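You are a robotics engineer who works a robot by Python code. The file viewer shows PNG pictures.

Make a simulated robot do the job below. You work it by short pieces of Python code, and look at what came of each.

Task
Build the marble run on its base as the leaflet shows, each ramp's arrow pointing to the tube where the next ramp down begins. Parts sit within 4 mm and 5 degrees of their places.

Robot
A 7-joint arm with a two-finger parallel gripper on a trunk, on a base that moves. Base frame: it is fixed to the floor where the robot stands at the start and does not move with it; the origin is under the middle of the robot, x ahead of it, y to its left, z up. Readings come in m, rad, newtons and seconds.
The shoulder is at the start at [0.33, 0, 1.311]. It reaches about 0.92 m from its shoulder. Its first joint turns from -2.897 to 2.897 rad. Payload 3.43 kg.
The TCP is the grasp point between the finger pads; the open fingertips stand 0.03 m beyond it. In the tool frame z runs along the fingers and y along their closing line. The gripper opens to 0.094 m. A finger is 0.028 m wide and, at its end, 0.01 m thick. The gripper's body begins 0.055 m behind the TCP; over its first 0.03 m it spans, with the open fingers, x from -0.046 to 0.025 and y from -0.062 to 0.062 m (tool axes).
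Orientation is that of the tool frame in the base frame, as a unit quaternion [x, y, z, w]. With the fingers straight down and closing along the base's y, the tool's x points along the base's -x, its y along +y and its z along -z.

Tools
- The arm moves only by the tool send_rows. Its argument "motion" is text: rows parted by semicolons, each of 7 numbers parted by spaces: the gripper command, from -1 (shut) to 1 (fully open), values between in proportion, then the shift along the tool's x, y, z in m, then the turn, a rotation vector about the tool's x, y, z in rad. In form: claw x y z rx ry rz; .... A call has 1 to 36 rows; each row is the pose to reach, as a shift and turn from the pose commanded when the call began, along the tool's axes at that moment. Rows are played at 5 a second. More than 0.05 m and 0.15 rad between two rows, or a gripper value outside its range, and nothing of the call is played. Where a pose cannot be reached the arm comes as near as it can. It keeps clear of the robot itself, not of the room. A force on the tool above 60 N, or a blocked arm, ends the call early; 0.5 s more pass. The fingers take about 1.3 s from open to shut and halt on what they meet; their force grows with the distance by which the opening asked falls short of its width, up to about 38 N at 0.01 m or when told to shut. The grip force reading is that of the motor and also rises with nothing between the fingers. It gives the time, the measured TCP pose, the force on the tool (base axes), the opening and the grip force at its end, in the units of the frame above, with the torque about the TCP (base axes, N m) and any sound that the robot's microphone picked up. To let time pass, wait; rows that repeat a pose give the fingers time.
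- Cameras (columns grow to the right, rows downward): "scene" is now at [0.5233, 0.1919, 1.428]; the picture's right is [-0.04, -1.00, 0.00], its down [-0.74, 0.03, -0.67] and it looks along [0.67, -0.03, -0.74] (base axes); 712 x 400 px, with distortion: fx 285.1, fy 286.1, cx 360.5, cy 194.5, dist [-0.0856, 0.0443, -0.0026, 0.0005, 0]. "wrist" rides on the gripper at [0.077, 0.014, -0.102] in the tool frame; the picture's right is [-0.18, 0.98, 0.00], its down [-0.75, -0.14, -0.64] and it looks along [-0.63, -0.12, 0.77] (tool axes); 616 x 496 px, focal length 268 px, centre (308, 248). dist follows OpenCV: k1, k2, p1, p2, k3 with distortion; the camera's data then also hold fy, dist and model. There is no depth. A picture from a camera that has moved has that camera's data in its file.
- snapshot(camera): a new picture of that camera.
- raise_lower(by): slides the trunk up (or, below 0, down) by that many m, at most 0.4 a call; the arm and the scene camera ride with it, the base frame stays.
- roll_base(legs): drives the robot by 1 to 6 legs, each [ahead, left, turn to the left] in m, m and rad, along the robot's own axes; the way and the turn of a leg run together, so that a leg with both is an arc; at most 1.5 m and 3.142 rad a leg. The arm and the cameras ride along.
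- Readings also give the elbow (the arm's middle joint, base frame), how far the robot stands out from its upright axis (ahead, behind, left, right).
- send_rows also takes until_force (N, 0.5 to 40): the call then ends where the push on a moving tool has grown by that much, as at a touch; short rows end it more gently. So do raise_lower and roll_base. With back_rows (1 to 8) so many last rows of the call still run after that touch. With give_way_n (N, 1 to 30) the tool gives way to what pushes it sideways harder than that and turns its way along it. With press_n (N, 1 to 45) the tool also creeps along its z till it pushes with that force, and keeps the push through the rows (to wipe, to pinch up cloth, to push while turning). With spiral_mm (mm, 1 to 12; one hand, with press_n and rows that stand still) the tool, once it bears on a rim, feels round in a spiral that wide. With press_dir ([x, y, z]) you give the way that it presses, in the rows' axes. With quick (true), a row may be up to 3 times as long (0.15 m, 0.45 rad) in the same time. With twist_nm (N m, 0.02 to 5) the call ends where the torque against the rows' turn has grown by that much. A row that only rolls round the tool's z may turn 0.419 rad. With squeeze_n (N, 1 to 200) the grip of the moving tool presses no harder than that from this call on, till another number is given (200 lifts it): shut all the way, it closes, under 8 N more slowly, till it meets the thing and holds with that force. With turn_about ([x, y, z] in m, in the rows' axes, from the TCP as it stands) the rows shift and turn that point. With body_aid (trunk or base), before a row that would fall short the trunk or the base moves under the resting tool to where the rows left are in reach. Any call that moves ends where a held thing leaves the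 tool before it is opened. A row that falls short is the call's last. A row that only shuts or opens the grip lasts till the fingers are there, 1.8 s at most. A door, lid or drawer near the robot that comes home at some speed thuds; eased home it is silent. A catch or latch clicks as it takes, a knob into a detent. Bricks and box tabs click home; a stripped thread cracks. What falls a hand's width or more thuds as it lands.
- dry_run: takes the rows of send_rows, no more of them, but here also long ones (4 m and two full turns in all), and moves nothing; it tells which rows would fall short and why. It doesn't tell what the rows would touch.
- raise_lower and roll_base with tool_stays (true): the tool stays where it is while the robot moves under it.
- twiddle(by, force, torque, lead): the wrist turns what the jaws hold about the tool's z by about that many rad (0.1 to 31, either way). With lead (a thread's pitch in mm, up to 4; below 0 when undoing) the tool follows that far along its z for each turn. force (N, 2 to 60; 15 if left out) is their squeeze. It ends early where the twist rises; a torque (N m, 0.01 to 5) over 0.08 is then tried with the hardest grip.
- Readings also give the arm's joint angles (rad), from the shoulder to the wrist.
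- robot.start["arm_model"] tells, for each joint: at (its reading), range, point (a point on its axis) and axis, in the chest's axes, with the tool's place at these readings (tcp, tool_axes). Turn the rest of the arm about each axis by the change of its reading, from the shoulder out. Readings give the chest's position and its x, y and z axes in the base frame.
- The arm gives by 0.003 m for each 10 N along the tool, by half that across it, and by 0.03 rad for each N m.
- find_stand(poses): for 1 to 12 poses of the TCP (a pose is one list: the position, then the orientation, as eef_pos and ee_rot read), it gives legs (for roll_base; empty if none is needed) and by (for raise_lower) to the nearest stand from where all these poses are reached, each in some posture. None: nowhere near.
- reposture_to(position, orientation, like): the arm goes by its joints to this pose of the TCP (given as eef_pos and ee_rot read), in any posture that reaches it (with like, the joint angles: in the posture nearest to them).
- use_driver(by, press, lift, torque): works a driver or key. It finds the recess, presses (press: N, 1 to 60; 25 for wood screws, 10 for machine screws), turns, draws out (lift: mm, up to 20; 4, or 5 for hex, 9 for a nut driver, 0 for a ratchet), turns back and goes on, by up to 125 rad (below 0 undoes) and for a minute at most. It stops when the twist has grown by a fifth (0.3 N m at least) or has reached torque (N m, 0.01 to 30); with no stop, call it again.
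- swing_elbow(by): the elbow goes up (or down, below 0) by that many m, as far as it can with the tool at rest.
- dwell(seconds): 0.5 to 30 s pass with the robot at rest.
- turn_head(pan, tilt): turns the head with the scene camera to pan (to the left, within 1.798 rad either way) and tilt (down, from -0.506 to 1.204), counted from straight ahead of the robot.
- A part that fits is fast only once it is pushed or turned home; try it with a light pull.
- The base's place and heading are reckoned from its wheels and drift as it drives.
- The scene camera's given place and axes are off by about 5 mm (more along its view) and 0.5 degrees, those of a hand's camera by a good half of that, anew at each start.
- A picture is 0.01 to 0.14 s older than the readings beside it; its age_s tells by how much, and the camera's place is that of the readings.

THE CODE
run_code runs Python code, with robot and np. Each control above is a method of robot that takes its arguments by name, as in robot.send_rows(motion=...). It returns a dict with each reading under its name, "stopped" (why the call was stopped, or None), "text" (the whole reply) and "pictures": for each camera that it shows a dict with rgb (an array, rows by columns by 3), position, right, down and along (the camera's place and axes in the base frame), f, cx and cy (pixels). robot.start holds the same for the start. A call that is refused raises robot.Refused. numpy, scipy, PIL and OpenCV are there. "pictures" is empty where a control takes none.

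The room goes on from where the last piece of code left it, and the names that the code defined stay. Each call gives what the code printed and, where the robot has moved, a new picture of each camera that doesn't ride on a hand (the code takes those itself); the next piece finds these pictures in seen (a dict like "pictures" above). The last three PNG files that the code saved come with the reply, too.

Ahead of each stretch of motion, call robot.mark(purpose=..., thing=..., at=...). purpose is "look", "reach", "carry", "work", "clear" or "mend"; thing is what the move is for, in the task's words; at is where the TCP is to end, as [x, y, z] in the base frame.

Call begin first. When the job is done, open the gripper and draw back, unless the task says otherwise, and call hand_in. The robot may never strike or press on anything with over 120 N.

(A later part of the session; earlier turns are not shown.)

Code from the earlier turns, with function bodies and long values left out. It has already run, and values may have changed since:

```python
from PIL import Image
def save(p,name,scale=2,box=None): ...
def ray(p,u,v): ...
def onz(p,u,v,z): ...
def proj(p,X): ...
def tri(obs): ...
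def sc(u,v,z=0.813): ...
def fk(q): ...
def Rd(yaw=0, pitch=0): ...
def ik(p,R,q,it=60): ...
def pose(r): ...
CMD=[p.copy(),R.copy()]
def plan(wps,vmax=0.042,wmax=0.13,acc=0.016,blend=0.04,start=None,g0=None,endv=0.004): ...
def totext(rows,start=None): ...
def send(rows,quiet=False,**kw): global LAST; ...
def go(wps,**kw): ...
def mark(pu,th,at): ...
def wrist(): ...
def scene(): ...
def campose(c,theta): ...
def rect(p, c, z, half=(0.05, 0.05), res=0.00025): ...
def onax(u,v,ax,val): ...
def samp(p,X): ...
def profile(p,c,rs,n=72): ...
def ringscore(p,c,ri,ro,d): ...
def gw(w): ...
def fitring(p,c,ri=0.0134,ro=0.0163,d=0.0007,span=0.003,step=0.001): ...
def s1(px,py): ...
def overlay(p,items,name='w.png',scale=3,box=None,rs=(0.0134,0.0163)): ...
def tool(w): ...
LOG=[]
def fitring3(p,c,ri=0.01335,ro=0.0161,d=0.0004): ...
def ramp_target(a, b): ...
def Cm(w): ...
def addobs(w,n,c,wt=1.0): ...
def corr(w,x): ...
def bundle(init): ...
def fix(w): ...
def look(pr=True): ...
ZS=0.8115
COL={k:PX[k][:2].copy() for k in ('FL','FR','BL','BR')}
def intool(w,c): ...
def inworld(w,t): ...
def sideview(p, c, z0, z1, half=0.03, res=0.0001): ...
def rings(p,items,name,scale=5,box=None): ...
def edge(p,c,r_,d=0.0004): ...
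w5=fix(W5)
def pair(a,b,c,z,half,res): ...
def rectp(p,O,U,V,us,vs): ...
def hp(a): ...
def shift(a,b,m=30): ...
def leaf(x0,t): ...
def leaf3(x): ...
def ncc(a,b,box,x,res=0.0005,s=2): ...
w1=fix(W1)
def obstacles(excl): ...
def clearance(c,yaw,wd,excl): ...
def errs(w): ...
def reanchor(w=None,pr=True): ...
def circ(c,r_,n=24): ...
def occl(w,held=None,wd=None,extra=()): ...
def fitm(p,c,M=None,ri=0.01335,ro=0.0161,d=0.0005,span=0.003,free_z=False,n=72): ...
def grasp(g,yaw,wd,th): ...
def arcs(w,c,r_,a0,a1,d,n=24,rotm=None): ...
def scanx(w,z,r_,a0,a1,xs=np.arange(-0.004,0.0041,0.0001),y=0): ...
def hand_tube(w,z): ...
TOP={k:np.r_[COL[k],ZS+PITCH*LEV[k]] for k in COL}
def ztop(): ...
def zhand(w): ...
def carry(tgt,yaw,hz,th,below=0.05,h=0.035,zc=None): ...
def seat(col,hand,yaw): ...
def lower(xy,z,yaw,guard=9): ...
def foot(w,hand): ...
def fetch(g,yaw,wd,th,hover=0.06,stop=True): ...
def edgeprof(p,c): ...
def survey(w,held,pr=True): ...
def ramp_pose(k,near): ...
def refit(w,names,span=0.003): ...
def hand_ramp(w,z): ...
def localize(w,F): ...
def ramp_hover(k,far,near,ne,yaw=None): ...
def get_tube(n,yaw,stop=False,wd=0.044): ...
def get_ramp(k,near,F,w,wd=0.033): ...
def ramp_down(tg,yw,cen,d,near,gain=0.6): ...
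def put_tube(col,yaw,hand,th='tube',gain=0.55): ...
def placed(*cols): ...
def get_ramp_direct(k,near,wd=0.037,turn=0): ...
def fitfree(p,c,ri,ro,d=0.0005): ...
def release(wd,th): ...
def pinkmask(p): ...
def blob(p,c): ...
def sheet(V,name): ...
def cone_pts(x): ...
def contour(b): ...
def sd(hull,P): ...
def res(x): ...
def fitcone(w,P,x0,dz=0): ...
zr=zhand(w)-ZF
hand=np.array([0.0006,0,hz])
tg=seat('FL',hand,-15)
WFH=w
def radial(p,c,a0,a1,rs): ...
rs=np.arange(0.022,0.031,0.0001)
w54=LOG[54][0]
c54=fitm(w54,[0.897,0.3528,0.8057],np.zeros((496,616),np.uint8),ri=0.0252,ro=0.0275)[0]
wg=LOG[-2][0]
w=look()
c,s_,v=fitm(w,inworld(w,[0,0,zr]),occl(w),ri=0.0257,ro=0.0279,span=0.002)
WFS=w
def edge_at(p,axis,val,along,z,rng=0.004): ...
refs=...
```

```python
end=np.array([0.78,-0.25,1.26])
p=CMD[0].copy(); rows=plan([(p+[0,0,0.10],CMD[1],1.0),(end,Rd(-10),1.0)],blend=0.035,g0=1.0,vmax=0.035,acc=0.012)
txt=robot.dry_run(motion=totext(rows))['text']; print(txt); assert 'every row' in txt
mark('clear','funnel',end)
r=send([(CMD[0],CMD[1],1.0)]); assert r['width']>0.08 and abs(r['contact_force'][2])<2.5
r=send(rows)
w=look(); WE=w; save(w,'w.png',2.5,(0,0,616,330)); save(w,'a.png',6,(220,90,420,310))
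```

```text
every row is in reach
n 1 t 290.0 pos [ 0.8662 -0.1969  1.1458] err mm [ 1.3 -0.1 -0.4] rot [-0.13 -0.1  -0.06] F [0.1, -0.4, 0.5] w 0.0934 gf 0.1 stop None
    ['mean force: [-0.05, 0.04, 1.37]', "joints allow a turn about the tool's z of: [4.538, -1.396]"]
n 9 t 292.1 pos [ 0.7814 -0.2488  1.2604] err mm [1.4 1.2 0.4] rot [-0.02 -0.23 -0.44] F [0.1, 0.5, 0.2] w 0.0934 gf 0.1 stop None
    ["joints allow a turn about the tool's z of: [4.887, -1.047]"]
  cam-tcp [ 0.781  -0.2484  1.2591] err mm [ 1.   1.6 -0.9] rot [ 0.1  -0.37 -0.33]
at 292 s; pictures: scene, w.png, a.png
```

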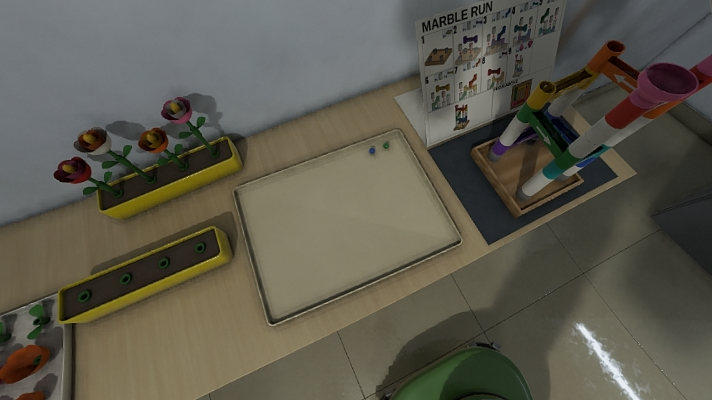

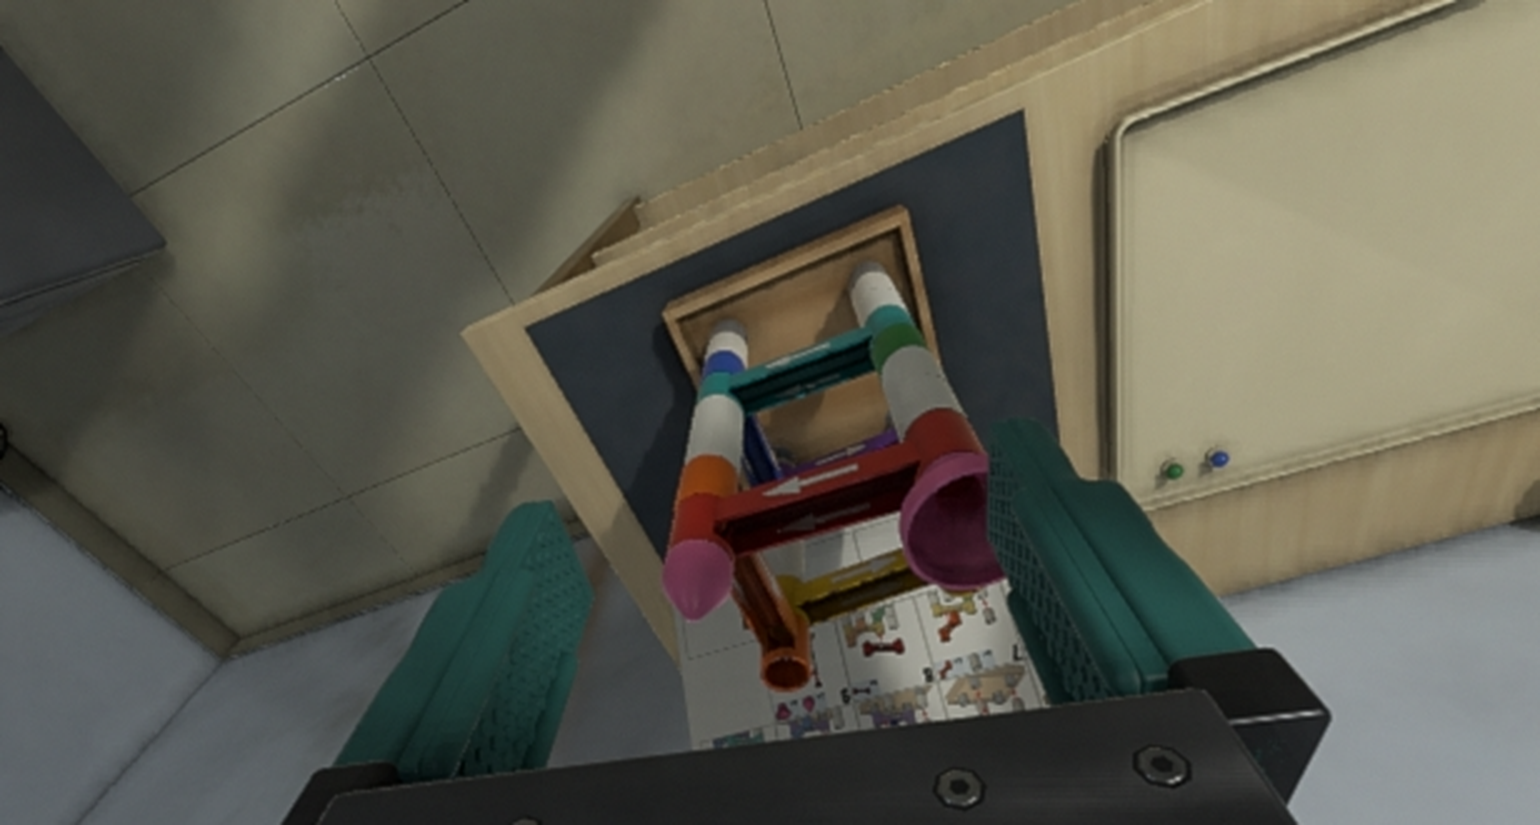

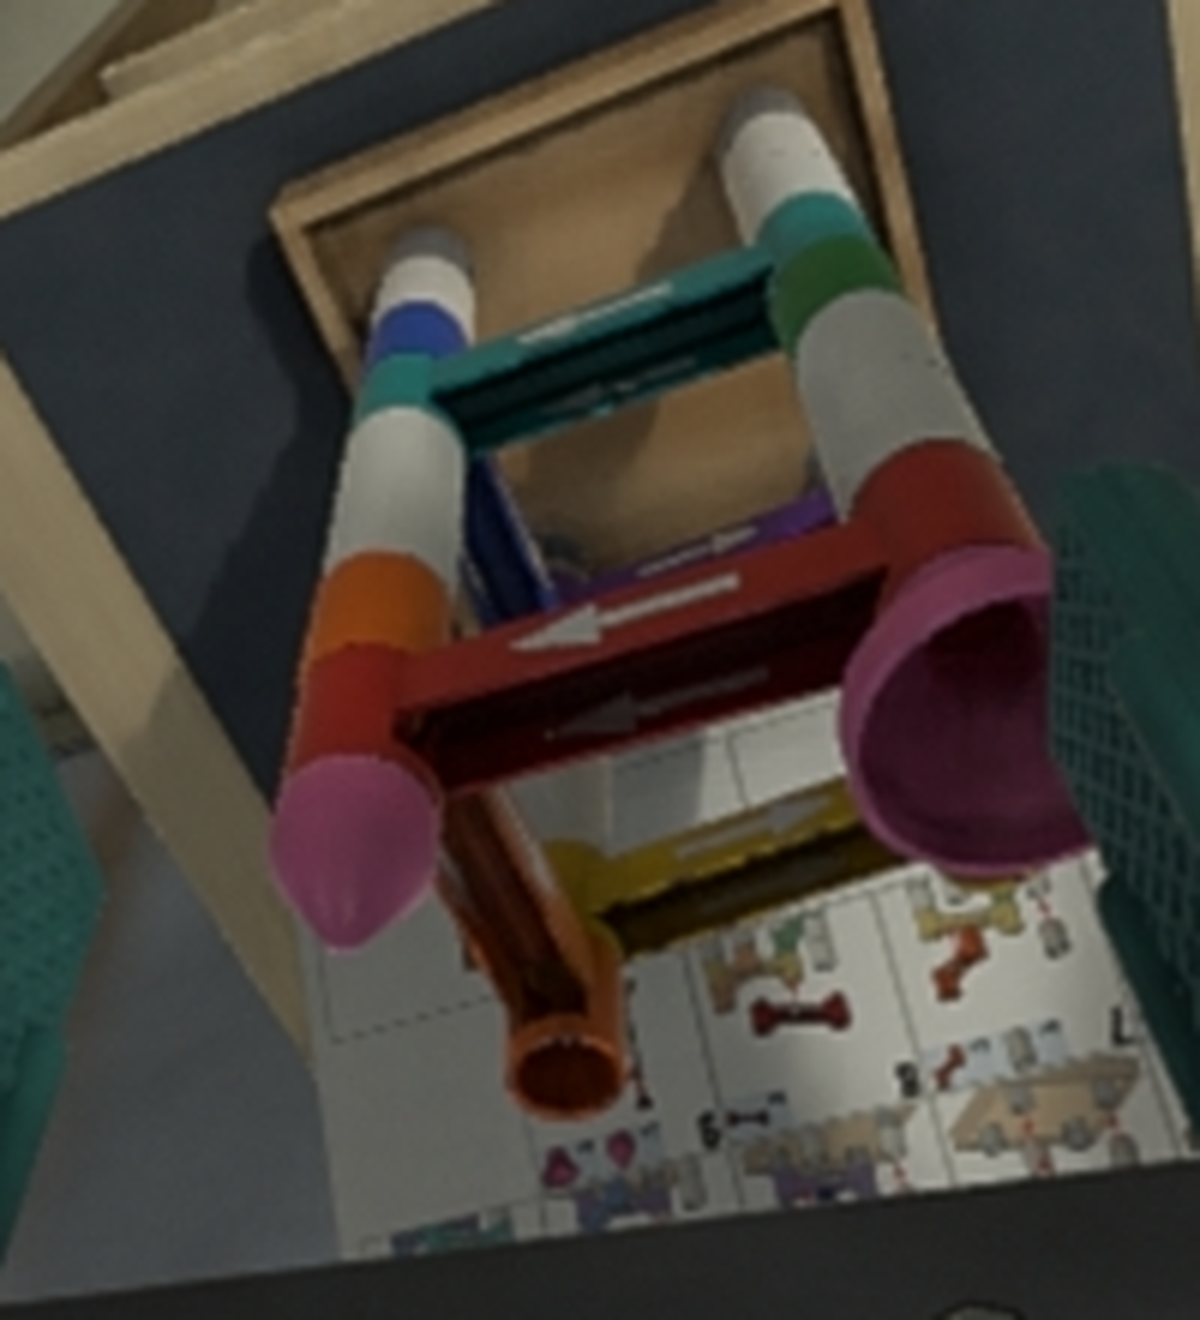

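```python
def jointfit(p,c,r_=0.016,half=65):
    d=np.array(p['position'][:2])-np.array(c[:2]); a0=np.arctan2(d[1],d[0]); a=a0+np.radians(np.linspace(-half,half,31)); D=np.stack([np.cos(a),np.sin(a),0*a],1)
    def sc_(x): 
        cc=np.array(c)+[x[0],x[1],0]+r_*D; return np.sqrt(np.linalg.norm(samp(p,cc+[0,0,0.003])-samp(p,cc-[0,0,0.003]),axis=1)+0.05).mean()+np.sqrt(np.linalg.norm(samp(p,cc+[0,0,0.0012])-samp(p,cc-[0,0,0.0012]),axis=1)+0.05).mean()
    g=np.arange(-0.005,0.0051,0.00025); s_,x,y=max((sc_((x,y)),x,y) for x in g for y in g); return round(x*1e3,1),round(y*1e3,1),round(s_,1)
print('edges',edge_at(WE,1,-0.155,(0.84,0.92),0.790),edge_at(WE,1,-0.357,(0.826,0.86),0.790),edge_at(WE,0,0.8305,(-0.30,-0.22),0.790,0.003),'ref',edge_at(w1,0,0.8305,(-0.30,-0.22),0.790,0.003))
it=[]
for col,ls in (('FL',(0,2,3,4,6)),('FR',(0,1,2,3,5,6,7))):
    for l in ls:
        c=np.r_[COL[col],ZS+0.0418*l]; print(col,l,jointfit(WE,c)); it.append((c,0.016,(255,255,0)))
M=occl(WE)
c,s_,v=fitm(WE,np.r_[COL['FL'],ZS+0.0418*7+0.0368],M,ri=0.0256,ro=0.0278,span=0.005,d=0.0007); print('funnel',(c[:2]-COL['FL'])*1e3,s_,v)
c2,s_,v=fitm(WE,np.r_[COL['BR'],ZS+0.0418*6],M,span=0.005,d=0.0007); print('BR',(c2[:2]-COL['BR'])*1e3,s_,v)
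it+=[(np.r_[COL['FL'],ZS+0.0418*7+0.0368],0.0278,(0,255,0)),(np.r_[COL['BR'],ZS+0.0418*6],0.016,(0,255,0)),(np.r_[COL['FR'],ZS+0.0418*7+0.035],0.003,(0,255,0))]
rings(WE,it,'a.png',6,(240,80,420,290))
SE=scene(); save((255*(SE['rgb']/255.)**0.7).astype(np.uint8),'s.png',5,(465,25,712,225))
```

```text
edges (-156.4, 2.3) (-357.4, 2.7) (831.0, 2.8) ref (831.0, 6.9)
FL 0 (np.float64(0.5), np.float64(-0.5), np.float64(2.2))
FL 2 (np.float64(1.0), np.float64(-0.7), np.float64(2.6))
FL 3 (np.float64(-0.2), np.float64(-1.5), np.float64(1.8))
FL 4 (np.float64(0.0), np.float64(0.5), np.float64(3.1))
FL 6 (np.float64(0.5), np.float64(0.0), np.float64(3.7))
FR 0 (np.float64(0.0), np.float64(0.0), np.float64(2.4))
FR 1 (np.float64(0.5), np.float64(-0.7), np.float64(2.9))
FR 2 (np.float64(1.3), np.float64(-0.7), np.float64(1.9))
FR 3 (np.float64(0.5), np.float64(0.8), np.float64(3.3))
FR 5 (np.float64(0.8), np.float64(-0.2), np.float64(3.2))
FR 6 (np.float64(0.8), np.float64(0.0), np.float64(2.0))
FR 7 (np.float64(0.5), np.float64(-0.5), np.float64(3.2))
funnel [ 1.8511 -0.2642] 3.014394999626333 0.5416666666666666
BR [-0.0564  0.6203] 2.7979780059167054 1.0
at 292 s; pictures: a.png, s.png
```

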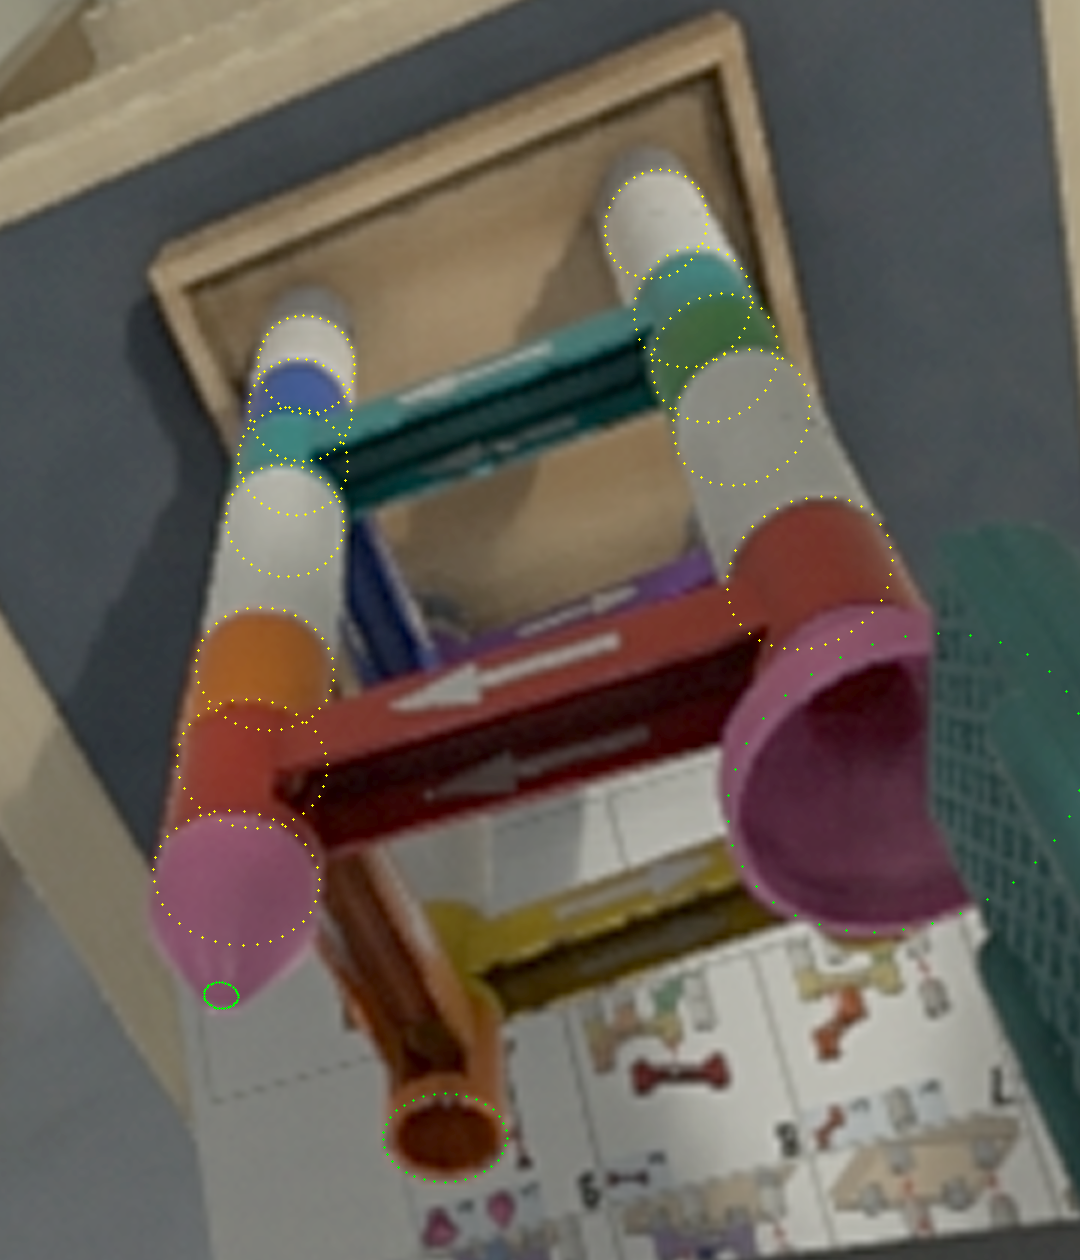

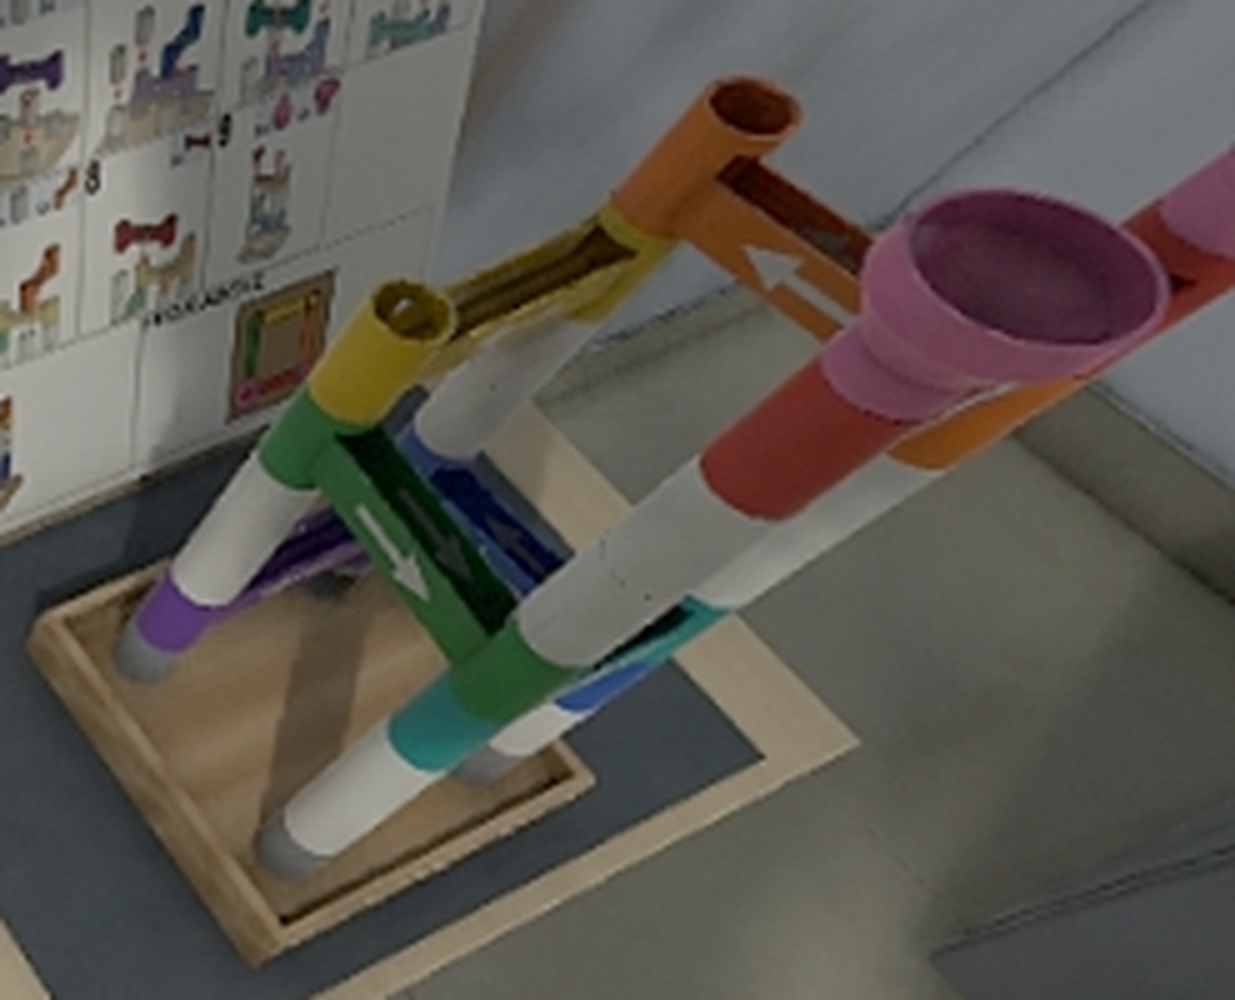

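Request:
hand_in()

```text
Handed in.
```

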